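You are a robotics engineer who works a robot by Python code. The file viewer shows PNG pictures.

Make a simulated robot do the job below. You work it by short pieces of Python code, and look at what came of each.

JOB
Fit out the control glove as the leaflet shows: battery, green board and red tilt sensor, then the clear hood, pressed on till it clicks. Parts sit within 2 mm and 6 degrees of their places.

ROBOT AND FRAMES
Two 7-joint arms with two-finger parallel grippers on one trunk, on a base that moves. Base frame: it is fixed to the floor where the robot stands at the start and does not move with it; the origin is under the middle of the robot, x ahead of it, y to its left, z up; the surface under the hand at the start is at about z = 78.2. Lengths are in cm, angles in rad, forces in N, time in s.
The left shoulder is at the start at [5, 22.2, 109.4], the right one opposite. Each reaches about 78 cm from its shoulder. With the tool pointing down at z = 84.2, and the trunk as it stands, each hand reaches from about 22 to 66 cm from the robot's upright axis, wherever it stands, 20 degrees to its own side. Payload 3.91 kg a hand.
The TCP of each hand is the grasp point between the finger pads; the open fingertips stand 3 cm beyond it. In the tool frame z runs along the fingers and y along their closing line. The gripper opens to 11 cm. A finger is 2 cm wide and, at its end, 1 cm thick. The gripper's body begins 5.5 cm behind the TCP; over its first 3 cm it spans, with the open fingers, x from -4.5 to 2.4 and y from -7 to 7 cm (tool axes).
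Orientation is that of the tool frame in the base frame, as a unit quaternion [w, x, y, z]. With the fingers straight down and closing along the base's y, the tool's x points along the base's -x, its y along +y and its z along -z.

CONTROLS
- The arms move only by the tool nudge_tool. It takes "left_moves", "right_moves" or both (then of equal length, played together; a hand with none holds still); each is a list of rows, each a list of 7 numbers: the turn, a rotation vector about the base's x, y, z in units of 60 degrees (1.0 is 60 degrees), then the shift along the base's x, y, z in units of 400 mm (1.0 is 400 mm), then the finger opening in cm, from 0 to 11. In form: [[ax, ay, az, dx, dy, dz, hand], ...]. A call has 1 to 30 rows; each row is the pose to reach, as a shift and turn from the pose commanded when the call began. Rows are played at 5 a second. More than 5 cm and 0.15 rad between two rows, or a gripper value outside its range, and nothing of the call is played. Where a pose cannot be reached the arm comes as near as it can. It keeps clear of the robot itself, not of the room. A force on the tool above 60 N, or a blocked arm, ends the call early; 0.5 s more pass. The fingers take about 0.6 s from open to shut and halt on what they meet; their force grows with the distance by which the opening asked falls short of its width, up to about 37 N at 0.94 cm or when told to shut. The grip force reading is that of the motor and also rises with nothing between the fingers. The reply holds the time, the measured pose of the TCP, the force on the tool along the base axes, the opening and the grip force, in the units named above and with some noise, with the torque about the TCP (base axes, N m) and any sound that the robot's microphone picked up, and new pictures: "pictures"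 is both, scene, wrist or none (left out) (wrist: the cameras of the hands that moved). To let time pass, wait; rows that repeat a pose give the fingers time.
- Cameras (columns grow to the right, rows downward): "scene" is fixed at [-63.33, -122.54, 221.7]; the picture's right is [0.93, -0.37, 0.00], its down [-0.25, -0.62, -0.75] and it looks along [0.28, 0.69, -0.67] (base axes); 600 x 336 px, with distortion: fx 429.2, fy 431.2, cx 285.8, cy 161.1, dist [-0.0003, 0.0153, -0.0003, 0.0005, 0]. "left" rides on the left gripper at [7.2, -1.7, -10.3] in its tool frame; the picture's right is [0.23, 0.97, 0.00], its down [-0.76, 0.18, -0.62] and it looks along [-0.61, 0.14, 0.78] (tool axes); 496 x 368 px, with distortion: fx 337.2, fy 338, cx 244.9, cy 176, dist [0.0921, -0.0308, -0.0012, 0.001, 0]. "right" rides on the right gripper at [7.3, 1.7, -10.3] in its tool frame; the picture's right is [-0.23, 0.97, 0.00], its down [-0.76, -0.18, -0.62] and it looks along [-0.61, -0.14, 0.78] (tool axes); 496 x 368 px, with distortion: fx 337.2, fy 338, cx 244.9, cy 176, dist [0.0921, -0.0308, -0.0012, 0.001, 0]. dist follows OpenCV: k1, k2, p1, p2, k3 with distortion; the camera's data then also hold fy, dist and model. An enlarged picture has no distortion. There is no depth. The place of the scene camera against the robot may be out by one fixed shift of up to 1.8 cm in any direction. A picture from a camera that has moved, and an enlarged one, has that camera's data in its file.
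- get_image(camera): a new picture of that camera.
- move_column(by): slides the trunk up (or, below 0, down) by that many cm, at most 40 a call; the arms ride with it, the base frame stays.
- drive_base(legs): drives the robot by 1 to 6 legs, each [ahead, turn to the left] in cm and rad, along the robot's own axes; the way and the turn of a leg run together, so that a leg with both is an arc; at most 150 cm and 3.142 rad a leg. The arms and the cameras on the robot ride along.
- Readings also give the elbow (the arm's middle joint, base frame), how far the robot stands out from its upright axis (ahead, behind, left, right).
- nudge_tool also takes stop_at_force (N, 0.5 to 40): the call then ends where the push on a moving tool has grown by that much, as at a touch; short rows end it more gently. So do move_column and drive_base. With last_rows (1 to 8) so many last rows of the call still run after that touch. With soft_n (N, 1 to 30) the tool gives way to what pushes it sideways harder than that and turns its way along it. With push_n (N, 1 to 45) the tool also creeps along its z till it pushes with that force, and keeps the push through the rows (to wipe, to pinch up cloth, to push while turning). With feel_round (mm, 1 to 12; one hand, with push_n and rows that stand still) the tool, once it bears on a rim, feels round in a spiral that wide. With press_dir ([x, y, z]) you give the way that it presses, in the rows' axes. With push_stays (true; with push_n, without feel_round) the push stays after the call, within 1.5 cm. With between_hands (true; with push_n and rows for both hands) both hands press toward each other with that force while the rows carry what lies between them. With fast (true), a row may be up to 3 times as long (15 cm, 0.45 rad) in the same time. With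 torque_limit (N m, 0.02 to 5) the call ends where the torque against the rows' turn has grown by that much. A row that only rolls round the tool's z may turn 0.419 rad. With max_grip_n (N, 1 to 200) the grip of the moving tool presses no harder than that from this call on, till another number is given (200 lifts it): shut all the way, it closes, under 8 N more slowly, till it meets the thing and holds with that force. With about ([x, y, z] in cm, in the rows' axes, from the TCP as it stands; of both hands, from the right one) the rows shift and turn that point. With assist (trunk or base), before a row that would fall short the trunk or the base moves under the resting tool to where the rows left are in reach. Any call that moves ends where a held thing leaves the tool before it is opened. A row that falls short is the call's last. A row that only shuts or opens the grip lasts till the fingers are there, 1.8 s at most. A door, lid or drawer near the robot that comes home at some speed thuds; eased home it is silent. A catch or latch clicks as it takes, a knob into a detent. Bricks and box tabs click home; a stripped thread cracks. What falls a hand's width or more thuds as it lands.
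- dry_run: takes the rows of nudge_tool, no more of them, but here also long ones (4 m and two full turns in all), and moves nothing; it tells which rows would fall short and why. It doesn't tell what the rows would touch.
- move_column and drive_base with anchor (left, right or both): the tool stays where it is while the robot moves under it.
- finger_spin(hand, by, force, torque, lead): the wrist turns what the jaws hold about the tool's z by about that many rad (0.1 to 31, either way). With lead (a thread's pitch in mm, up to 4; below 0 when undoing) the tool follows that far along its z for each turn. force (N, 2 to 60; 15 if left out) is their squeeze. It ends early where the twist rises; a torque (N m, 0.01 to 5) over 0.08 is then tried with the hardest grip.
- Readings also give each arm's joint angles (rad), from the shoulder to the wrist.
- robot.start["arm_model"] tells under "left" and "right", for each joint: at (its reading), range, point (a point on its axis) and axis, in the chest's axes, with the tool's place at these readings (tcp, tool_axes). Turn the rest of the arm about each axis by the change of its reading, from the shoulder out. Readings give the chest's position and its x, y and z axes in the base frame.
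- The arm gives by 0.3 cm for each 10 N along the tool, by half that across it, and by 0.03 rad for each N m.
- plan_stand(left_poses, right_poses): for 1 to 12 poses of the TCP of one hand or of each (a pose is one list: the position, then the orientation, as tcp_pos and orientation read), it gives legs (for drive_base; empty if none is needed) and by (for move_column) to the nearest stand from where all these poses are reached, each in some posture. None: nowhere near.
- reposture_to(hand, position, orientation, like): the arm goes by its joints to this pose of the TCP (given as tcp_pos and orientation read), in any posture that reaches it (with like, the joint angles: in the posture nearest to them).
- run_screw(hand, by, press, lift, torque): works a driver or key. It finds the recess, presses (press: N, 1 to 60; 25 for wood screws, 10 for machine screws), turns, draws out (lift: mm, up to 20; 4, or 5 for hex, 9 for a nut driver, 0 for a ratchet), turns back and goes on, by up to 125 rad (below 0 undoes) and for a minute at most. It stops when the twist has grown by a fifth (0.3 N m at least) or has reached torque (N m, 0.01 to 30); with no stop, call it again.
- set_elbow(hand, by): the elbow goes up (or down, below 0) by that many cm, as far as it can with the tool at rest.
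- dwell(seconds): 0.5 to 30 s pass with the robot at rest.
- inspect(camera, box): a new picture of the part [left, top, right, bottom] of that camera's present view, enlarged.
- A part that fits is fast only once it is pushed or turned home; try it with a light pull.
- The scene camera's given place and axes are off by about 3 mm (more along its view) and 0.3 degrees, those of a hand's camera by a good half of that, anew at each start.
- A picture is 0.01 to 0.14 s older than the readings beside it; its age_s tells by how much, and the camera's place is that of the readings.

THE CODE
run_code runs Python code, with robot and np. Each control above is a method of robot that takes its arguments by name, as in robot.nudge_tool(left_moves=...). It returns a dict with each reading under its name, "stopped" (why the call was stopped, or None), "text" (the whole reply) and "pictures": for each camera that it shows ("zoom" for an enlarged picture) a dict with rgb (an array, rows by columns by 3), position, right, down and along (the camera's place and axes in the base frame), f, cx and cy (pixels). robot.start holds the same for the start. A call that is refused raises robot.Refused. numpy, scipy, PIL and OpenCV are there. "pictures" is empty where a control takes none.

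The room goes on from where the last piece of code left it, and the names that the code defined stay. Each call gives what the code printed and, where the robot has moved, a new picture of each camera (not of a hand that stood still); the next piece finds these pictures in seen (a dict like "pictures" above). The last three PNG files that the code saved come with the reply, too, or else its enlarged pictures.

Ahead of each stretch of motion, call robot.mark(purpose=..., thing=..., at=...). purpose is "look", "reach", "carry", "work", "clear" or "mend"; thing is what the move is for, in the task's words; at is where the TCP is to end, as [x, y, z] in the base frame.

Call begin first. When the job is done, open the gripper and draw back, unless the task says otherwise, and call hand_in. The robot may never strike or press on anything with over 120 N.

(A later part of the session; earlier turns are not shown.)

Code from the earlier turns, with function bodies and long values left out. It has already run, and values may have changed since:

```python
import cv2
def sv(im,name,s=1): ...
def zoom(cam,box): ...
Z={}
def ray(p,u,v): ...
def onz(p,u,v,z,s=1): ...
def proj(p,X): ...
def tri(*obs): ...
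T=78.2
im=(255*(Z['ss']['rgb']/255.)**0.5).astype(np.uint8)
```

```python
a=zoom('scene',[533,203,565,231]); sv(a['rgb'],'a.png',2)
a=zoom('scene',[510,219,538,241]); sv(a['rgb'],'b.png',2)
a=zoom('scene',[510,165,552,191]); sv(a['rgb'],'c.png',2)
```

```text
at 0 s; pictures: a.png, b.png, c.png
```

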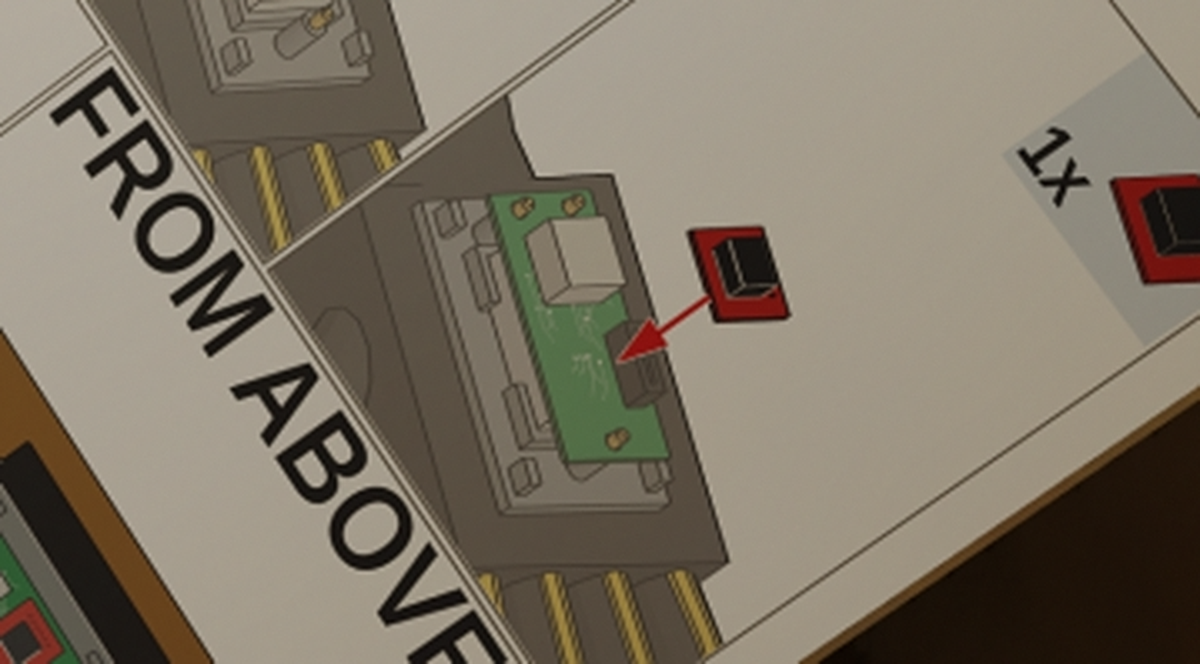

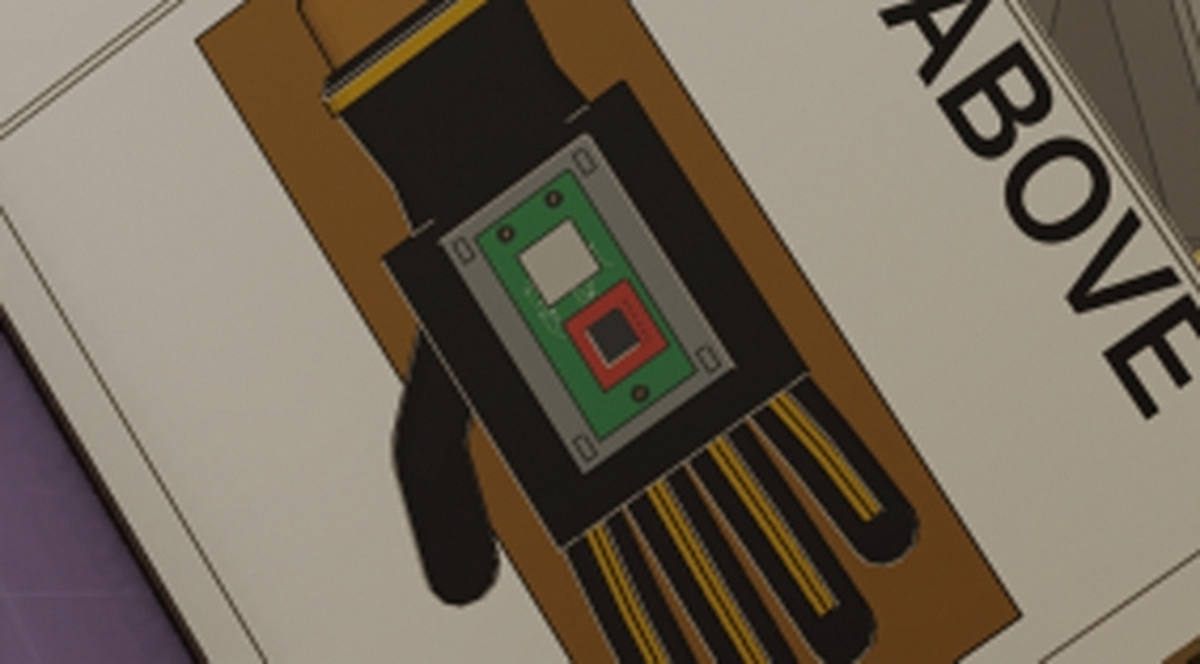

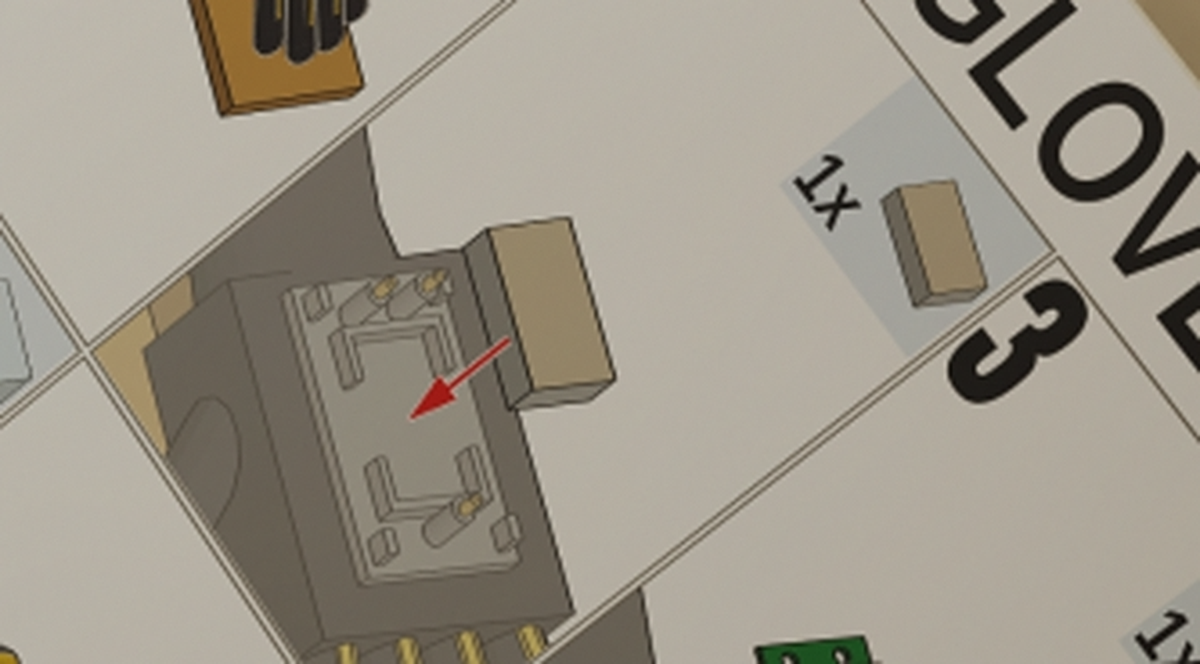

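```python
from scipy.spatial.transform import Rotation as Rot
from scipy.optimize import least_squares
def q2R(q): return Rot.from_quat([q[1],q[2],q[3],q[0]]).as_matrix()
def R2q(R):
    q=Rot.from_matrix(R).as_quat(); return [q[3],q[0],q[1],q[2]]
CAM={}
for k in ['l1','l2','l3','s1','s2','s3','h1','gs','ps','ss']: CAM[k]='scene'
for k in ['R1','R2','gr','br','sr']: CAM[k]='right'
for k in ['L1','h2']: CAM[k]='left'
OBS=[] # (pic, point, u, v, sigma_px) in native zoom px
def add(pic,d,s=2,sig=1.0):
    for n,(u,v) in d.items():
        OBS[:]=[o for o in OBS if not(o[0]==pic and o[1]==n)]
        OBS.append((pic,n,(u+.5)/s-.5,(v+.5)/s-.5,sig))
add('gs',dict(pWN=(262,151),pFN=(442,577),pFF=(800,572),pinWN=(430,119),pinWF=(543,118),pinF=(631,443),cWN=(363,204),cFN=(477,475),cFF=(716,471),cWF=(592,199)))
add('gr',dict(pFN=(120,126),pWN=(914,219),pFF=(100,526),pWF=(839,606),pinWN=(796,437),pinWF=(773,563),pinF=(186,433),cFN=(257,238),cWN=(759,296),cFF=(237,503),cWF=(716,556)))
add('ps',dict(bFN=(450,380),bFF=(630,394),bWN=(399,93),bWF=(575,104),hF=(537,367),hWN=(446,112),spot2=(690,131),canWN=(458,113),canFN=(470,181),canFF=(567,188),canWF=(553,118)))
add('br',dict(bFF=(50,279),bWN=(913,110),bWF=(805,483),hF=(133,101),hWN=(837,193),hWF=(784,380),spot2=(808,720),canFN=(567,137),canWN=(763,189),canFF=(516,345),canWF=(708,395)))
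add('ss',dict(sWN=(487,227),sWF=(660,224),sFN=(534,376),sFF=(711,374),chWN=(544,233),chWF=(633,232),chFN=(567,313),chFF=(657,312),trayFF=(847,550)))
add('sr',dict(sWN=(675,12),sWF=(665,369),sFF=(304,318),chFN=(375,71),chWN=(575,98),chFF=(374,249),chWF=(571,276),trayFF=(125,469)))
add('L1',dict(spot=(232,56),gear=(591,403)));add('R1',dict(spot=(518,46),gear=(921,257),bgear=(463,712)));add('s3',dict(spot=(202,141),bgear=(556,49)))
add('h1',dict(hdA0=(347,498),hdA1=(372,383)),sig=3);add('h2',dict(hdA0=(328,238),hdA1=(380,382)),sig=2)
ZFIX={'spot':78.2,'spot2':78.2}
CAL={c:np.zeros(6) for c in ['scene','right','left']}
def corr(p,cam,cal=None,dp=None):
    e=(cal or CAL)[cam].copy()
    if dp is not None: e=e+dp
    R=np.stack([p['right'],p['down'],p['along']],1).astype(float)
    U,_,Vt=np.linalg.svd(R);R=U@Vt
    R2=R@Rot.from_rotvec(e[3:]).as_matrix()
    q=dict(p);q['position']=np.array(p['position'])+R@e[:3];q['right'],q['down'],q['along']=R2.T
    return q
def pin(p,X):
    X=np.atleast_2d(X)-p['position'];z=X@p['along']
    return np.stack([p['f']*(X@p['right'])/z+p['cx'],p.get('fy',p['f'])*(X@p['down'])/z+p['cy']],1)
GRP={}
P={}
def BA(verbose=True,extra=None):
    from collections import Counter
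    grp=lambda k: GRP.get(k,CAM[k]+'0')
    cnt={}
    for o in OBS: cnt.setdefault(o[1],set()).add(grp(o[0]))
    names=[n for n in cnt if len(cnt[n])>1]
    ob=[o for o in OBS if o[1] in names]
    pics=sorted({o[0] for o in ob}); gs=sorted({grp(k) for k in pics if CAM[k]!='scene'})
    X0=np.array([tri(*[(corr(Z[o[0]],CAM[o[0]]),o[2],o[3]) for o in ob if o[1]==n])[0] for n in names])
    cams=['scene','right','left']
    by={k:[o for o in ob if o[0]==k] for k in pics}
    def un(x):
        cal={c:x[6*i:6*i+6] for i,c in enumerate(cams)}
        dps={g:x[18+6*i:24+6*i] for i,g in enumerate(gs)}
        return cal,dps,dict(zip(names,x[18+6*len(gs):].reshape(-1,3)))
    def f(x,det=False):
        cal,dps,X=un(x);r=[];D={}
        for k in pics:
            p=corr(Z[k],CAM[k],cal,dps.get(grp(k)))
            e=(pin(p,np.array([X[o[1]] for o in by[k]]))-np.array([o[2:4] for o in by[k]]))/np.array([o[4] for o in by[k]])[:,None]
            r.append(e.ravel());D[k]=e
        r.append(cal['scene']/np.array([1,1,1,.005,.005,.005]))
        for c in cams[1:]: r.append(cal[c]/np.array([.15,.15,.2,.003,.003,.003]))
        for g in gs: r.append(dps[g]/np.array([.02,.02,.02,.001,.001,.001]))
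        r.append(np.array([(X[n][2]-z)/.05 for n,z in ZFIX.items() if n in X]))
        if extra: r.append(extra(cal,X))
        return D if det else np.concatenate(r)
    x0=np.concatenate([CAL[c] for c in cams]+[np.zeros(6*len(gs)),X0.ravel()])
    s=least_squares(f,x0,x_scale='jac',loss='soft_l1',f_scale=2)
    cal,dps,X=un(s.x);CAL.update(cal);P.update(X);DPS.update(dps)
    C=np.linalg.inv(s.jac.T@s.jac);sd=np.sqrt(np.diag(C))
    if verbose:
        for i,c in enumerate(cams): print(c,cal[c][:3],np.degrees(cal[c][3:]),'sd',sd[6*i:6*i+3],np.degrees(sd[6*i+3:6*i+6]))
        for k,e in f(s.x,True).items(): print(k,round(float(np.sqrt((e**2).mean())),2),[by[k][i][1] for i in range(len(e)) if np.abs(e[i]).max()>2.5],end='; ')
        print()
    return X
DPS={}
X=BA()
for n in X: print(n,X[n])
for h in ['left','right']:
    m=robot.start['arm_model'][h]; print(h,m)
```

```text
scene [0.094 0.799 1.42 ] [-0.156 -0.149  0.066] sd [0.563 0.644 0.78 ] [0.173 0.166 0.195]
right [ 0.027  0.115 -0.15 ] [-0.106  0.001  0.046] sd [0.134 0.141 0.174] [0.154 0.146 0.137]
left [-0.014 -0.036 -0.062] [ 0.047 -0.016  0.006] sd [0.135 0.135 0.179] [0.156 0.156 0.151]
L1 0.06 []; R1 0.1 []; br 0.09 []; gr 0.15 []; gs 0.2 []; h1 0.4 []; h2 0.18 []; ps 0.21 []; s3 0.2 []; sr 0.28 []; ss 0.66 []; 
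pWN [ 50.779 -33.811  85.036]
pFN [ 47.553 -42.135  85.078]
pFF [ 52.704 -44.139  85.119]
pinWN [ 52.083 -35.492  86.947]
pinWF [ 53.748 -36.142  86.942]
pinF [ 50.501 -42.128  86.916]
cWN [ 51.071 -35.678  85.548]
cFN [ 49.007 -40.957  85.575]
cFF [ 52.449 -42.294  85.598]
cWF [ 54.46  -36.995  85.624]
bFF [ 36.892 -37.187  79.764]
bWN [ 37.326 -28.645  79.758]
bWF [ 40.502 -30.314  79.818]
hF [ 35.518 -35.925  79.82 ]
hWN [ 37.876 -29.495  79.822]
spot2 [ 43.486 -30.768  78.19 ]
canWN [ 37.458 -30.185  80.695]
canFN [ 36.56  -31.893  80.774]
canFF [ 38.273 -32.793  80.78 ]
canWF [ 39.168 -31.073  80.747]
sWN [ 33.998 -38.768  80.266]
sWF [ 36.22  -39.622  80.281]
sFF [ 35.283 -42.038  80.305]
chWN [ 34.253 -39.507  80.865]
chWF [ 35.351 -39.938  80.868]
chFN [ 33.761 -40.791  80.875]
chFF [ 34.85  -41.223  80.884]
trayFF [ 36.322 -44.237  78.622]
spot [ 40.957 -16.844  78.198]
gear [51.154 -3.079 79.402]
bgear [ 69.427 -19.732  79.699]
hdA0 [61.308 25.835 79.082]
hdA1 [61.066 25.674 82.572]
left {'at': [1.78914, 0.26162, -1.18194, 1.77238, -1.2535, 1.95145, -1.52681], 'range': [[-1.15192, 2.96706], [-0.40143, 2.56563], [-2.56563, 2.56563], [0.03491, 2.51327], [-2.86234, 2.86234], [-2.00713, 2.00713], [-3.00197, 3.00197]], 'point': [[5.0, 15.78, 0.0], [5.0, 22.22, 0.0], [13.42, 24.53, 1.87], [33.37, 28.13, 7.07], [34.9, 19.73, 11.08], [34.11, 1.57, 18.35], [34.11, 1.57, 12.85]], 'axis': [[0.0, -1.0, 0.0], [-0.2167, 0.0, 0.9762], [-0.943, -0.2586, -0.2093], [0.2962, -0.3662, -0.8821], [0.0405, 0.9276, -0.3715], [0.999, -0.0437, -0.0001], [0.0001, 0.0, 1.0]], 'slides': [False, False, False, False, False, False, False], 'tcp': [34.11, 1.57, -0.65], 'tool_axes': [[-1.0, -0.0003, 0.0001], [-0.0003, 1.0, 0.0], [-0.0001, 0.0, -1.0]]}
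right {'at': [-0.11362, 2.21587, 0.52534, 1.8586, -0.84648, 1.68878, -2.59478], 'range': [[-1.15192, 2.96706], [-0.40143, 2.56563], [-2.56563, 2.56563], [0.03491, 2.51327], [-2.86234, 2.86234], [-2.00713, 2.00713], [-3.00197, 3.00197]], 'point': [[5.0, -15.78, 0.0], [5.0, -22.22, 0.0], [5.61, -29.36, 5.33], [8.84, -45.4, 18.38], [17.3, -42.01, 20.78], [33.92, -31.9, 23.1], [33.92, -31.9, 17.6]], 'axis': [[0.0, -1.0, 0.0], [-0.9936, 0.0, 0.1134], [0.0682, -0.799, 0.5974], [-0.42, 0.5202, 0.7437], [0.8484, 0.516, 0.1182], [-0.5196, 0.8544, -0.0001], [0.0004, 0.0001, -1.0]], 'slides': [False, False, False, False, False, False, False], 'tcp': [33.93, -31.9, 4.1], 'tool_axes': [[-1.0, 0.0005, -0.0004], [0.0005, 1.0, 0.0001], [0.0004, 0.0001, -1.0]]}
at 0 s; pictures: none, as the robot has not moved
```

```python
Z['base']=zoom('scene',[190,150,480,336]); im=(255*(Z['base']['rgb']/255.)**0.55).astype(np.uint8); sv(im,'a.png',2)
```

```text
at 0 s; pictures: a.png
```

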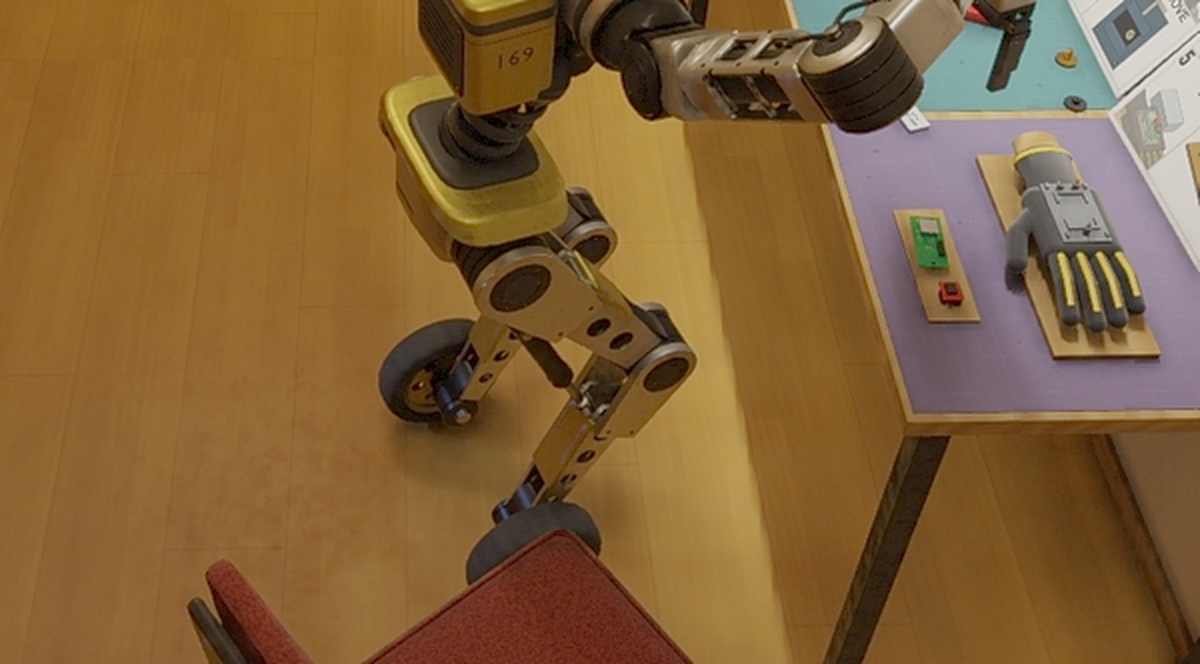

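```python
R0=np.diag([-1.,1,-1])
def Ry(deg): return Rot.from_euler('z',deg,degrees=True).as_matrix()@R0
def yawof(R): M=R@R0.T; return np.degrees(np.arctan2(M[1,0],M[0,0]))
def tiltof(R): return np.degrees(R[:2,2])
def pose(r,h): return np.array(r[h+'_tcp_pos'],float),q2R(r[h+'_orientation'])
CMD={h:pose(robot.start,h)+(11.,) for h in ['left','right']}
def mkrows(h,poses):
    p0,Rc,_=CMD[h]
    return [list(map(float,np.r_[Rot.from_matrix(R@Rc.T).as_rotvec()/np.radians(60),(np.array(p)-p0)/40,g])) for p,R,g in poses]
def path(h,pts,R1=None,g1=None,vmax=4.0,wmax=0.14,nmin=3,rot=(0,1),gr=(0,1)):
    # Bezier through control points, eased in and out
    p0,Ra,g0=CMD[h]; R1=Ra if R1 is None else R1; g1=g0 if g1 is None else g1
    C=np.array([p0]+[np.array(p,float) for p in pts]); from scipy.special import comb
    t=np.linspace(0,1,400);n=len(C)-1
    B=sum(comb(n,i)*(t**i*(1-t)**(n-i))[:,None]*C[i] for i in range(n+1))
    L=np.r_[0,np.cumsum(np.linalg.norm(np.diff(B,axis=0),axis=1))]+t*1e-6
    rv=Rot.from_matrix(R1@Ra.T).as_rotvec()
    for N in range(nmin,31):
        k=np.arange(N)+.5; ramp=min(3,N/2); w=np.minimum(1,np.minimum(k,N-k)/ramp); s=np.cumsum(w)/w.sum()
        sr=np.clip((s-rot[0])/(rot[1]-rot[0]),0,1); sg=np.clip((s-gr[0])/(gr[1]-gr[0]),0,1)
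        if np.diff(np.r_[0,s]).max()*L[-1]<=vmax and np.diff(np.r_[0,sr]).max()*np.linalg.norm(rv)<=wmax: break
    return [(np.array([np.interp(a*L[-1],L,B[:,j]) for j in range(3)]),Rot.from_rotvec(rv*b).as_matrix()@Ra,g0+(g1-g0)*c) for a,b,c in zip(s,sr,sg)]
def show(r,h):
    p,R=pose(r,h)
    print('t',r['clock'],h,'pos',p,'yaw %.2f'%yawof(R),'tilt',tiltof(R),'F',r[h+'_wrist_force'],'Tq',r[h+'_wrist_torque'],'w',r[h+'_gripper_width'],'gf',r[h+'_gripper_force'],'stopped',r['stopped'])
def play(h,poses,**kw):
    global last
    r=robot.nudge_tool(**{h+'_moves':mkrows(h,poses)},**kw); last=r
    CMD[h]=(np.array(poses[-1][0],float),poses[-1][1],poses[-1][2])
    if r['stopped'] or 'push_n' in kw:
        p,R=pose(r,h); CMD[h]=(p,CMD[h][1],CMD[h][2])
    show(r,h); return r
def dry(h,poses): return robot.dry_run(**{h+'_moves':mkrows(h,poses)})['text']
bc=[onz(corr(Z['R1'],'right'),u,v,79.05,2) for u,v in [(548,210),(692,190),(680,270)]]; print(bc)
bat=(bc[0]+bc[2])/2; print(bat)
ps=path('right',[[44,-22,106],[bat[0],bat[1],87]],Ry(-95),5.5)
print(len(ps),dry('right',ps))
print(robot.plan_stand(right_poses=[[*p,*R2q(Ry(y))] for p,y in [([48,-13.8,81.3],-95),([51.7,-39,88],-111),([51.7,-39,96],-111),([37,-33,82.5],-117),([34.6,-40.4,83],-111)]])['text'])
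print('chair',onz(corr(Z['base'],'scene'),563,530,47,2),onz(corr(Z['base'],'scene'),222,562,85,2),'knee',onz(corr(Z['base'],'scene'),670,370,42,2))
```

```text
[array([ 46.468, -16.062,  79.05 ]), array([ 46.897, -11.158,  79.05 ]), array([ 49.839, -11.338,  79.05 ])]
[ 48.154 -13.7    79.05 ]
15 right hand would fall short: row 12, 13, 14, 15 (row 12: joint 1, 2 at its end (1 is at the shoulder); short by 0.8 cm and 0.035 rad; another posture of the arm reaches the last pose; with assist the robot looks for a place from which the rows are in reach)
legs: [[7.5, 0.0]]
by: 0.0
chair [ -9.704 -34.214  47.   ] [-53.048 -44.378  85.   ] knee [ 16.435 -14.968  42.   ]
at 0 s; pictures: scene
```

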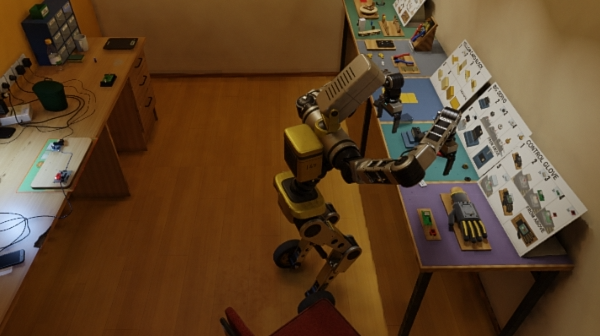

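```python
AM=robot.start['arm_model']
def fk(h,q,base=(0,0,0),cz=109.41):
    m=AM[h];R=np.eye(3);t=np.zeros(3);pts=[]
    for i in range(7):
        a=np.array(m['axis'][i]);a=a/np.linalg.norm(a);p=np.array(m['point'][i])
        pts.append(R@p+t)
        Ri=Rot.from_rotvec(a*(q[i]-m['at'][i])).as_matrix()
        t=R@(p-Ri@p)+t;R=R@Ri
    Rb=Rot.from_euler('z',base[2]).as_matrix();tb=np.array([base[0],base[1],cz])
    return Rb@(R@np.array(m['tcp'])+t)+tb,Rb@R@np.array(m['tool_axes']).T,np.array(pts)@Rb.T+tb
def ik(h,p,R,q0,base=(0,0,0),cz=109.41,w=0.05):
    lo,hi=np.array(AM[h]['range']).T
    def f(q):
        a,B,_=fk(h,q,base,cz);return np.r_[a-p,30*Rot.from_matrix(B@R.T).as_rotvec(),w*(q-q0)]
    s=least_squares(f,np.clip(q0,lo+.021,hi-.021),bounds=(lo+.02,hi-.02));return s.x,np.linalg.norm(s.fun[:6])
qr=np.array(robot.start['right_joint angles']);ql=np.array(robot.start['left_joint angles'])
q=qr.copy()
for p,R,g in ps:
    q,e=ik('right',p,R,q);print(p,q,round(e,2),fk('right',q)[2][3])
rng=np.random.default_rng(0)
for name,p,y in [('bat',[48,-13.8,81.3],-95),('mount',[51.7,-39,88],-111)]:
    print(name);S=[]
    for i in range(30):
        lo,hi=np.array(AM['right']['range']).T
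        q,e=ik('right',np.array(p),Ry(y),rng.uniform(lo,hi),w=0.01)
        if e<.05:S.append(np.r_[q,fk('right',q)[2][3]])
    S=np.array(S);print(S[np.argsort(S[:,1])].round(2))
```

```text
[ 34.271 -31.602 113.244] [-0.127  2.229  0.525  1.857 -0.843  1.671 -2.574] 0.0 [  9.13  -45.158 128.03 ]
[ 35.185 -30.684 112.506] [-0.164  2.266  0.524  1.854 -0.831  1.622 -2.501] 0.0 [  9.955 -44.435 128.693]
[ 36.644 -29.179 111.171] [-0.225  2.327  0.522  1.849 -0.812  1.541 -2.379] 0.0 [ 11.403 -43.185 129.643]
[ 38.284 -27.418 109.41 ] [-0.295  2.399  0.518  1.84  -0.791  1.448 -2.233] 0.0 [ 13.232 -41.609 130.533]
[ 39.8   -25.712 107.489] [-0.363  2.471  0.512  1.829 -0.77   1.358 -2.087] 0.0 [ 15.125 -39.955 131.155]
[ 41.192 -24.068 105.427] [-0.43   2.542  0.504  1.815 -0.749  1.272 -1.942] 0.0 [ 17.051 -38.227 131.511]
[ 42.463 -22.486 103.241] [-0.542  2.546  0.583  1.797 -0.809  1.244 -1.737] 0.0 [ 19.458 -38.016 130.179]
[ 43.617 -20.968 100.948] [-0.663  2.546  0.671  1.777 -0.885  1.229 -1.528] 0.0 [ 21.821 -37.897 128.414]
[ 44.66  -19.514  98.561] [-0.79   2.546  0.766  1.752 -0.972  1.225 -1.32 ] 0.0 [ 24.07  -37.779 126.265]
[ 45.598 -18.122  96.096] [-0.927  2.546  0.871  1.722 -1.071  1.235 -1.116] 0.0 [ 26.161 -37.661 123.68 ]
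[ 46.438 -16.789  93.564] [-1.077  2.546  0.992  1.688 -1.184  1.263 -0.917] 0.0 [ 28.038 -37.542 120.563]
[ 47.187 -15.513  90.974] [-1.132  2.546  0.996  1.699 -1.235  1.209 -0.752] 1.21 [ 28.612 -37.538 119.294]
[ 47.746 -14.492  88.778] [-1.132  2.546  0.945  1.726 -1.248  1.127 -0.625] 2.78 [ 28.619 -37.586 119.203]
[ 48.055 -13.896  87.446] [-1.132  2.546  0.916  1.742 -1.257  1.079 -0.548] 3.75 [ 28.621 -37.615 119.152]
[ 48.154 -13.7    87.   ] [-1.132  2.546  0.906  1.748 -1.26   1.063 -0.523] 4.08 [ 28.622 -37.625 119.135]
bat
[[  0.78   0.3   -0.66   1.54  -2.43   1.99  -0.8   26.34 -29.88  90.03]
 [  0.78   0.3   -0.66   1.54   0.72  -1.99   2.35  26.35 -29.9   90.04]
 [  0.81   0.34  -0.73   1.54  -2.36   1.95  -0.75  26.74 -30.92  90.92]
 [  1.83   0.42  -2.27   1.54   1.86  -1.01   2.62  32.26 -32.86 115.21]
 [  1.1    0.52  -1.19   1.54  -1.98   1.68  -0.56  29.12 -35.51  97.94]
 [  1.57   0.54  -1.87   1.54  -1.56   1.27  -0.48  31.49 -35.92 108.76]
 [  1.34   0.57  -1.54   1.54  -1.76   1.47  -0.5   30.5  -36.53 103.51]]
mount
[[  1.48  -0.27   1.51   1.26  -1.48  -1.58   0.95  34.09 -16.12 106.91]
 [  1.67  -0.26   1.82   1.26  -1.73  -1.39   0.96  34.19 -16.57 111.87]
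 [  1.1   -0.11   0.84   1.26   2.28   1.97  -2.02  32.07 -20.33  97.02]
 [  1.08  -0.1    0.81   1.26  -0.82  -1.99   1.14  31.9  -20.74  96.6 ]
 [  2.02  -0.03   2.46   1.26   0.75   1.02  -1.97  32.52 -22.52 120.92]
 [  2.05   0.02   2.55   1.26  -2.51  -0.98   1.23  32.1  -23.78 121.77]
 [  2.05   0.02   2.55   1.26   0.63   0.98  -1.91  32.11 -23.79 121.77]
 [  0.92   0.69  -0.41   1.26   0.82  -1.99   2.05  24.81 -40.49  96.61]
 [  0.92   0.69  -0.41   1.26   0.82  -1.99   2.05  24.81 -40.49  96.61]
 [  2.05   0.78  -2.55   1.26  -1.01   1.13  -1.02  25.29 -42.24 118.19]
 [  2.03   0.8   -2.49   1.26   2.09  -1.16   2.14  25.1  -42.69 117.6 ]
 [  1.92   0.88  -2.25   1.26   1.92  -1.26   2.19  24.47 -44.09 115.12]
 [  1.16   0.9   -0.97   1.26   1.24  -1.75   2.2   23.69 -44.44 102.58]
 [  1.8    0.92  -2.04   1.26  -1.35   1.35  -0.93  24.08 -44.87 113.  ]
 [  1.71   0.95  -1.89   1.26   1.71  -1.4    2.23  23.87 -45.23 111.49]
 [  1.65   0.95  -1.79   1.26   1.66  -1.44   2.23  23.77 -45.38 110.56]
 [  1.4    0.96  -1.37   1.26   1.46  -1.6    2.23  23.55 -45.4  106.54]
 [  1.47   0.96  -1.49   1.26  -1.62   1.55  -0.91  23.58 -45.49 107.71]
 [  1.49   0.96  -1.52   1.26  -1.61   1.54  -0.91  23.59 -45.5  107.93]
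 [ -1.05   2.41   0.5    1.26   2.22  -1.09   2.09  25.65 -41.39 119.21]
 [ -0.98   2.55   0.25   1.26   2.48  -0.99   1.97  26.81 -38.51 121.61]
 [ -0.98   2.55   0.25   1.26   2.48  -0.99   1.97  26.81 -38.51 121.61]
 [ -0.98   2.55   0.25   1.26   2.48  -0.99   1.97  26.81 -38.51 121.61]]
at 0 s; pictures: none, as the robot has not moved
```

```python
hov=np.array([bat[0],bat[1],88.5])
qb,e=ik('right',hov,Ry(-95),np.array([1.7,.55,-1.85,1.54,-1.5,1.3,-.48]));print(qb,e,fk('right',qb)[2][3])
for s in np.linspace(0,1,11):
    p,R,pts=fk('right',qr+(qb-qr)*s);print(round(s,1),p,R[:,2],pts[3])
sc=corr(Z['s3'],'scene');print('leaflet foot',onz(sc,889,548,T,2),onz(sc,613,75,T,2))
q=qb
for p,y in [([48,-13.8,81.3],-95),([51.7,-39,96],-111),([51.7,-39,88],-111),([37,-33,82.5],-117),([34.6,-40.4,83],-111)]:
    q,e=ik('right',np.array(p),Ry(y),q);print(q,round(e,3),fk('right',q)[2][3])
```

```text
[ 1.722  0.558 -1.847  1.582 -1.442  1.376 -0.49 ] 9.684523786661875e-06 [ 31.057 -36.335 112.834]
0.0 [ 33.913 -31.887 113.524] [ 0.    -0.001 -1.   ] [  8.832 -45.379 127.818]
0.1 [ 33.842 -37.343 111.461] [ 0.06   0.128 -0.99 ] [  5.911 -48.354 123.765]
0.2 [ 34.084 -40.696 107.725] [ 0.101  0.257 -0.961] [  4.6   -50.494 118.914]
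0.3 [ 35.181 -41.473 103.07 ] [ 0.115  0.377 -0.919] [  5.075 -51.711 113.899]
0.4 [ 37.178 -39.632  98.426] [ 0.095  0.475 -0.875] [  7.269 -51.965 109.381]
0.5 [ 39.676 -35.583  94.547] [ 0.044  0.536 -0.843] [ 10.881 -51.26  105.949]
0.6 [ 42.091 -30.113  91.769] [-0.025  0.547 -0.837] [ 15.424 -49.65  104.039]
0.7 [ 43.985 -24.239  89.999] [-0.089  0.498 -0.862] [ 20.3   -47.224 103.877]
0.8 [ 45.318 -19.016  88.927] [-0.122  0.386 -0.915] [ 24.885 -44.104 105.461]
0.9 [ 46.496 -15.324  88.356] [-0.096  0.215 -0.972] [ 28.617 -40.426 108.575]
1.0 [ 48.154 -13.7    88.5  ] [ 0.  0. -1.] [ 31.057 -36.335 112.834]
leaflet foot [ 60.412 -62.57   78.2  ] [ 72.88  -22.454  78.2  ]
[ 1.595  0.534 -1.908  1.544 -1.539  1.247 -0.482] 0.0 [ 31.595 -35.733 109.408]
[ 1.846  0.941 -1.83   1.244 -1.408  1.59  -0.922] 0.0 [ 23.509 -45.137 114.113]
[ 1.7    0.947 -1.868  1.26  -1.439  1.412 -0.914] 0.0 [ 23.85  -45.265 111.28 ]
[ 1.646  1.283 -1.935  2.014 -1.679  1.298 -0.358] 0.0 [ 15.259 -50.232 109.471]
[ 1.665  1.5   -1.927  1.979 -1.67   1.329 -0.715] 0.0 [  9.039 -51.775 109.1  ]
at 0 s; pictures: none, as the robot has not moved
```

```python
hov=np.array([bat[0],bat[1],91.0])
qb,e=ik('right',hov,Ry(-95),qb)
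robot.mark(purpose='reach',thing='battery',at=[float(bat[0]),float(bat[1]),81.4])
r=robot.reposture_to(hand='right',position=list(map(float,hov)),orientation=list(map(float,R2q(Ry(-95)))),like=list(map(float,qb)))
print(r['text']);show(r,'right');last=r
CMD['right']=(hov,Ry(-95),11.)
```

```text
clock: 4.4
left_tcp_pos: [34.16, 1.59, 108.71]
left_orientation: [0.0, 0.001, 1.0, 0.001]
left_wrist_force: [-0.4, -1.0, 0.1]
left_wrist_torque: [-0.01, 0.0, 0.0]
left_gripper_width: 11.0
left_gripper_force: 0.0
left_joint angles: [1.789, 0.262, -1.182, 1.773, -1.253, 1.951, -1.527]
left_elbow: [33.24, 28.16, 116.48]
right_tcp_pos: [48.26, -13.7, 91.06]
right_orientation: [0.002, 0.739, 0.674, 0.0]
right_wrist_force: [-0.7, 0.1, 0.1]
right_wrist_torque: [0.0, -0.01, 0.0]
right_gripper_width: 10.98
right_gripper_force: 0.0
right_joint angles: [1.74, 0.567, -1.789, 1.585, -1.431, 1.443, -0.485]
right_elbow: [31.07, -36.49, 113.31]
trunk travel left (down, up): [-33.6, 14.7]
robot x, y, heading: [0.07, -0.0, -0.001]
stands out: [55.2, 29.3, 34.1, 43.3]
chest position: [-0.04, 0.11, 109.43]
chest axes: [[1.0, 0.0, 0.0], [0.0, 1.0, -0.0001], [0.0, 0.0001, 1.0]]
t 4.4 right pos [ 48.26 -13.7   91.06] yaw -95.27 tilt [ 0.154 -0.169] F [-0.7, 0.1, 0.1] Tq [0.0, -0.01, 0.0] w 10.98 gf 0.0 stopped None
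at 4 s; pictures: scene, right
```

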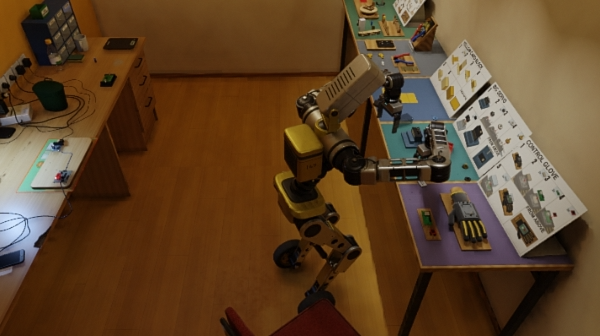

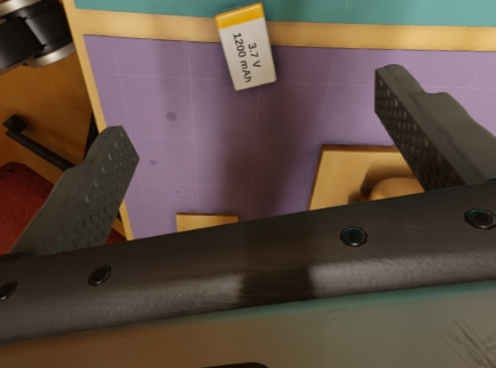

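```python
RD={}
def shot(key,cam,box,grp=None,f=None,gam=1.0):
    r=robot.inspect(camera=cam,box=[int(round(b)) for b in box]); Z[key]=r['pictures']['zoom']; CAM[key]=cam; RD[key]=r
    if grp and cam!='scene': GRP[key]=grp
    if f: sv((255*(Z[key]['rgb']/255.)**gam).astype(np.uint8),f,2)
    return Z[key]
shot('v1b','right',[180,0,310,97],'v1','a.png')
shot('v1w','right',[70,0,420,260],'v1','b.png',0.7)
shot('s_bat','scene',[400,165,450,193],None,'c.png',0.7)
print(RD['v1b'].keys());print({k:v for k,v in Z['v1b'].items() if k!='rgb'});print({k:v for k,v in Z['v1w'].items() if k!='rgb'})
r=robot.get_image(camera='right');print(r['text'],r.keys())
```

```text
dict_keys(['stopped', 'text', '3.85 times; it has an f, cx and cy of its own', 'pictures'])
{'position': array([ 50.27,  -6.52, 101.23]), 'right': array([ 0.949, -0.316,  0.004]), 'down': array([-0.249, -0.741,  0.624]), 'along': array([-0.194, -0.593, -0.781]), 'f': 1297.5, 'cx': 247.7, 'cy': 664.5, 'age_s': 0.043}
{'position': array([ 50.27,  -6.52, 101.23]), 'right': array([ 0.949, -0.316,  0.004]), 'down': array([-0.249, -0.741,  0.624]), 'along': array([-0.194, -0.593, -0.781]), 'f': 487.8, 'cx': 248.1, 'cy': 248.1, 'age_s': 0.043}
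taken dict_keys(['stopped', 'text', 'taken', 'pictures'])
at 4 s; pictures: a.png, b.png, c.png
```

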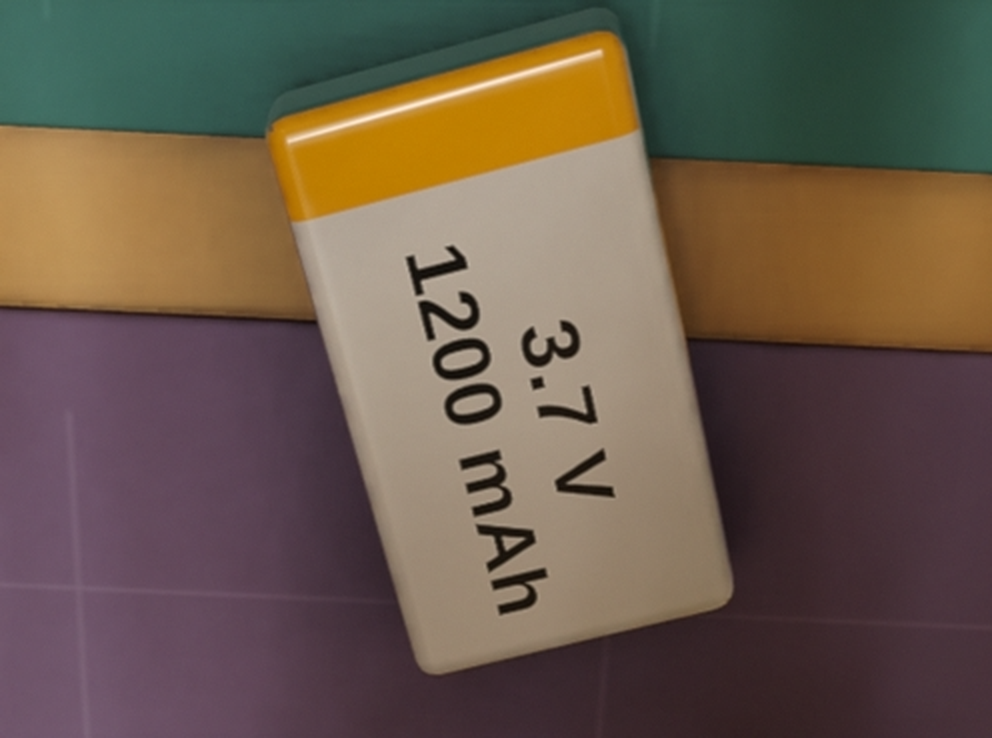

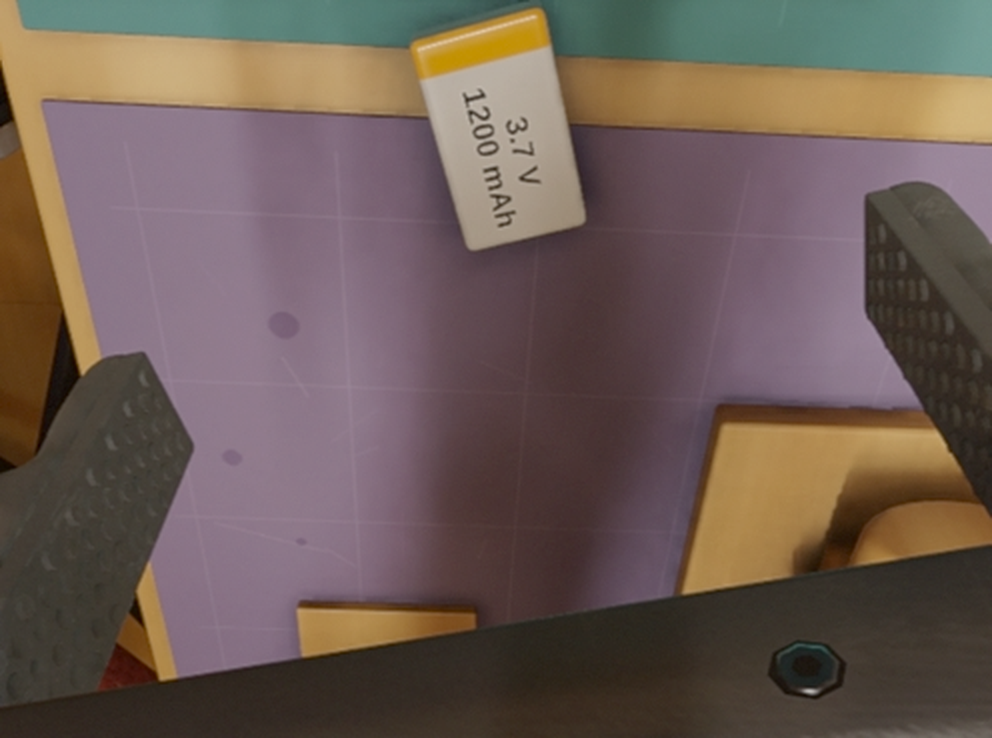

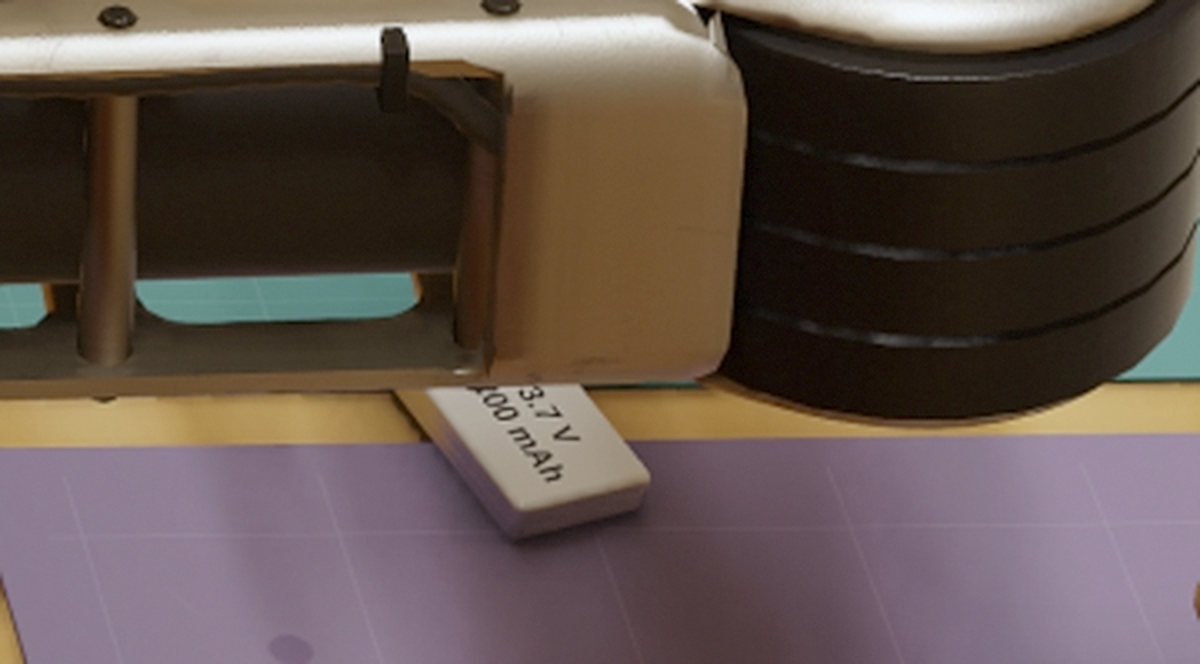

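```python
shot('v1fl','right',[90,110,170,170],'v1','a.png',0.7)
shot('v1fr','right',[345,55,435,122],'v1','b.png',0.7)
shot('v1m','right',[70,20,270,170],'v1','c.png',0.8)
def intool(p,tp,tR):
    q=dict(p);q['position']=tR.T@(p['position']-tp)
    for k in ['right','down','along']: q[k]=tR.T@p[k]
    return q
tp,tR=pose(last,'right')
c=intool(Z['v1w'],tp,tR);print(c['position'],c['right'],c['down'],c['along'])
tp0,tR0=pose(robot.start,'right');c0=intool(Z['gr'],tp0,tR0);print(c0['position'],c0['right'],c0['down'],c0['along'])
def onax(p,u,v,ax,val,s=2):
    o,d=ray(p,(u+.5)/s-.5,(v+.5)/s-.5);return o+d*(val-o[ax])/d[ax]
for u,v,y in [(141,352,-5.49),(193,445,-5.49),(865,195,5.49),(865,316,5.49)]: print(onax(c,u,v,1,y),onax(corr(c,'right'),u,v,1,y))
```

```text
[  7.307   1.372 -10.186] [-0.227  0.974 -0.   ] [-0.762 -0.178 -0.623] [-0.606 -0.141  0.783]
[  7.306   1.895 -10.24 ] [-0.23   0.973  0.001] [-0.761 -0.179 -0.624] [-0.607 -0.144  0.781]
[ 1.314 -5.49   2.592] [ 1.27  -5.49   2.437]
[-0.504 -5.49   2.682] [-0.553 -5.49   2.521]
[0.626 5.49  4.084] [0.634 5.49  3.796]
[-1.444  5.49   4.073] [-1.427  5.49   3.786]
at 4 s; pictures: a.png, b.png, c.png
```

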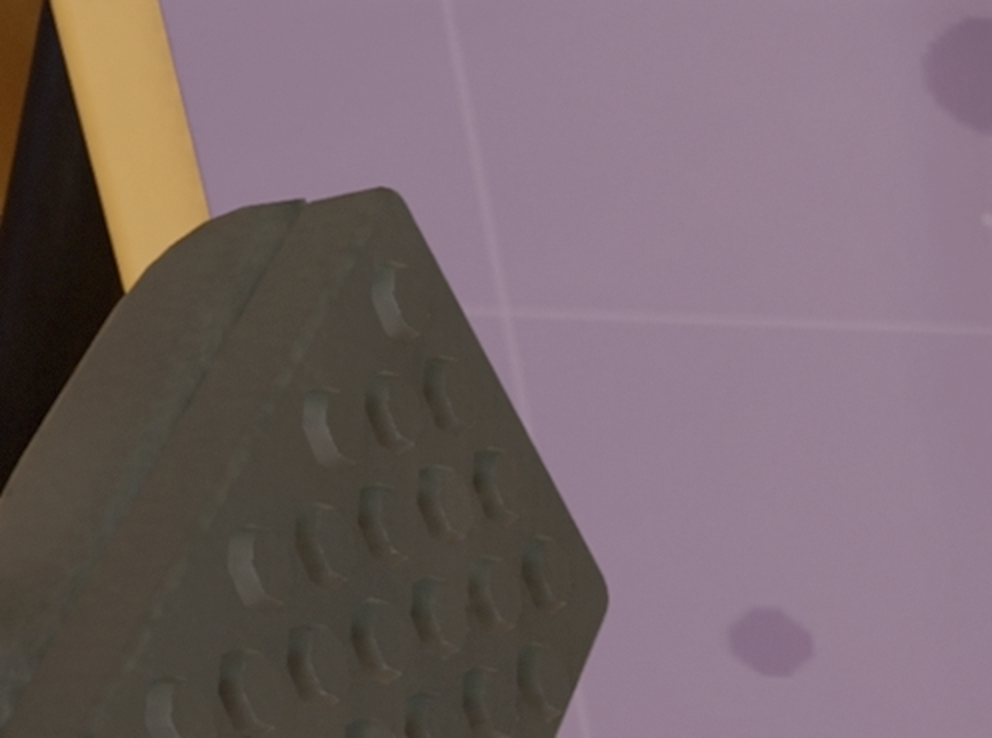

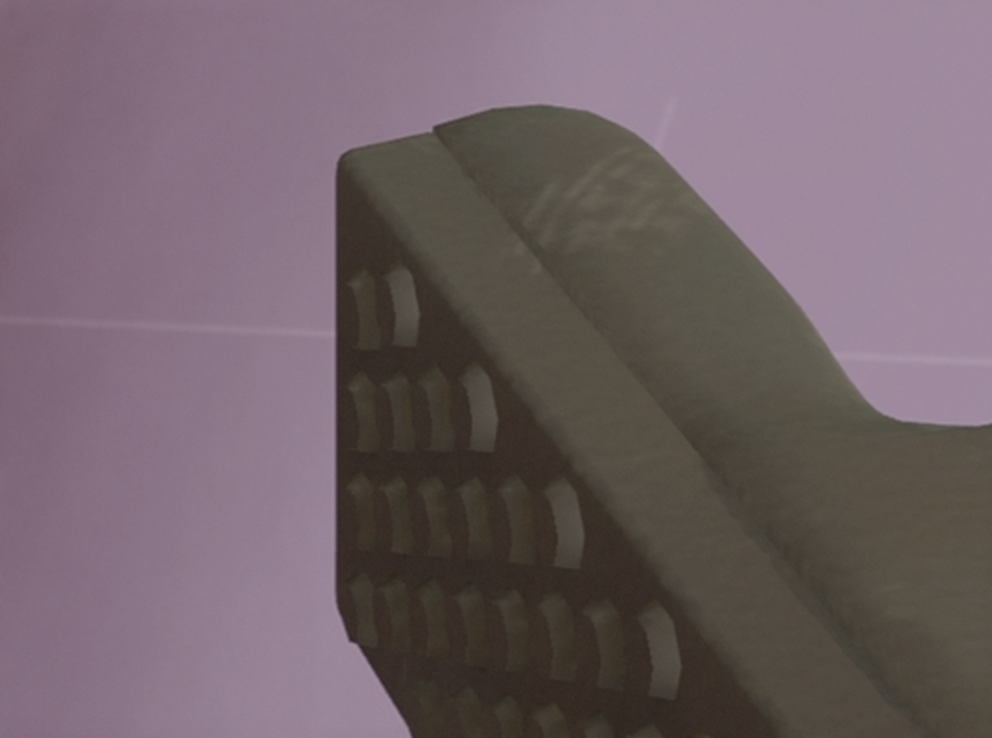

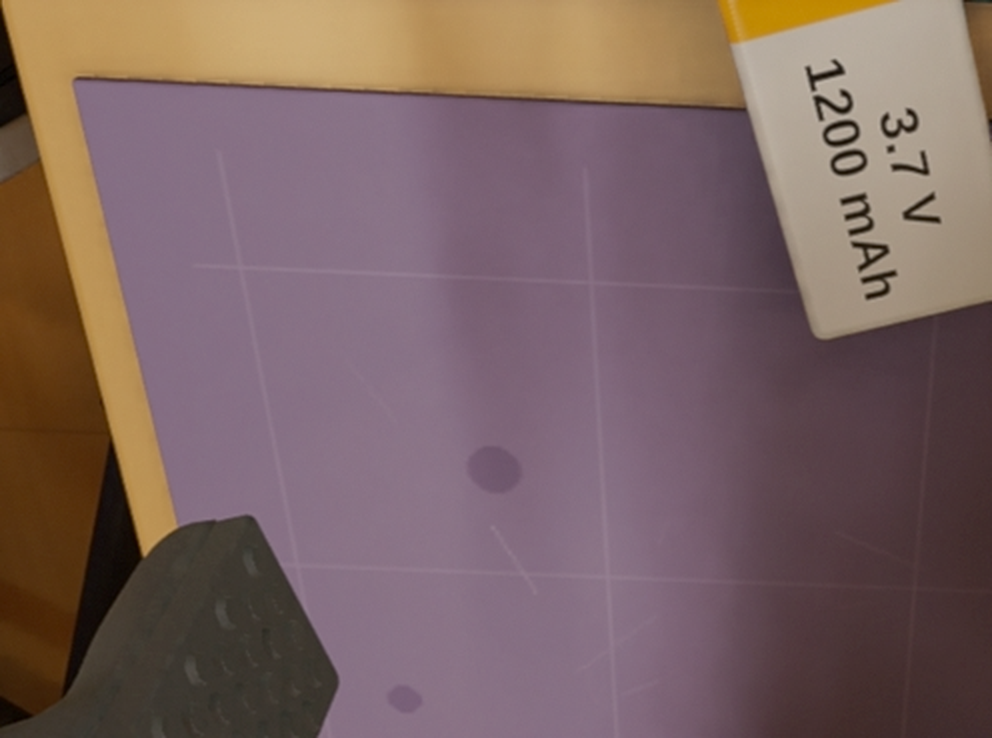

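```python
print({k:v for k,v in seen['right'].items() if k!='rgb'})
r=robot.dwell(seconds=0.5);show(r,'right');print(r['right_orientation'],r['right_joint angles'],r['chest position'],r['robot x, y, heading'],r['left_tcp_pos'])
for i in range(2):
    p=robot.get_image(camera='right')['pictures']['right'];print(p['position'],p['right'],p['down'],p['along'])
p=robot.get_image(camera='left')['pictures']['left'];print(p['position'],p['right'],p['down'],p['along'])
print(fk('right',np.array(r['right_joint angles']),(-.04,.11,0),109.43)[:2])
```

```text
{'position': array([ 50.27,  -6.52, 101.23]), 'right': array([ 0.949, -0.316,  0.004]), 'down': array([-0.249, -0.741,  0.624]), 'along': array([-0.194, -0.593, -0.781]), 'f': 337.2, 'cx': 244.9, 'cy': 176.0, 'fy': 338.0, 'dist': array([ 0.092, -0.031, -0.001,  0.001,  0.   ]), 'model': 'radial', 'age_s': 0.043}
t 4.9 right pos [ 48.25 -13.69  91.07] yaw -95.27 tilt [ 0.154 -0.169] F [-0.1, -0.1, -0.4] Tq [0.01, 0.0, 0.02] w 10.98 gf 0.0 stopped None
[0.002, 0.739, 0.674, 0.0] [1.74, 0.567, -1.789, 1.587, -1.431, 1.443, -0.487] [-0.04, 0.1, 109.43] [0.07, -0.0, -0.001] [34.16, 1.59, 108.72]
[ 50.24  -6.52 101.24] [ 0.949 -0.315  0.004] [-0.248 -0.742  0.623] [-0.193 -0.593 -0.782]
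[ 50.24  -6.52 101.24] [ 0.949 -0.315  0.004] [-0.248 -0.742  0.623] [-0.193 -0.593 -0.782]
[ 26.82  -0.09 118.97] [-0.226  0.974 -0.001] [0.763 0.178 0.622] [ 0.606  0.14  -0.783]
(array([ 48.072, -13.548,  91.028]), array([[ 0.088,  0.996,  0.002],
       [ 0.996, -0.088, -0.001],
       [-0.001,  0.002, -1.   ]]))
at 5 s; pictures: scene
```

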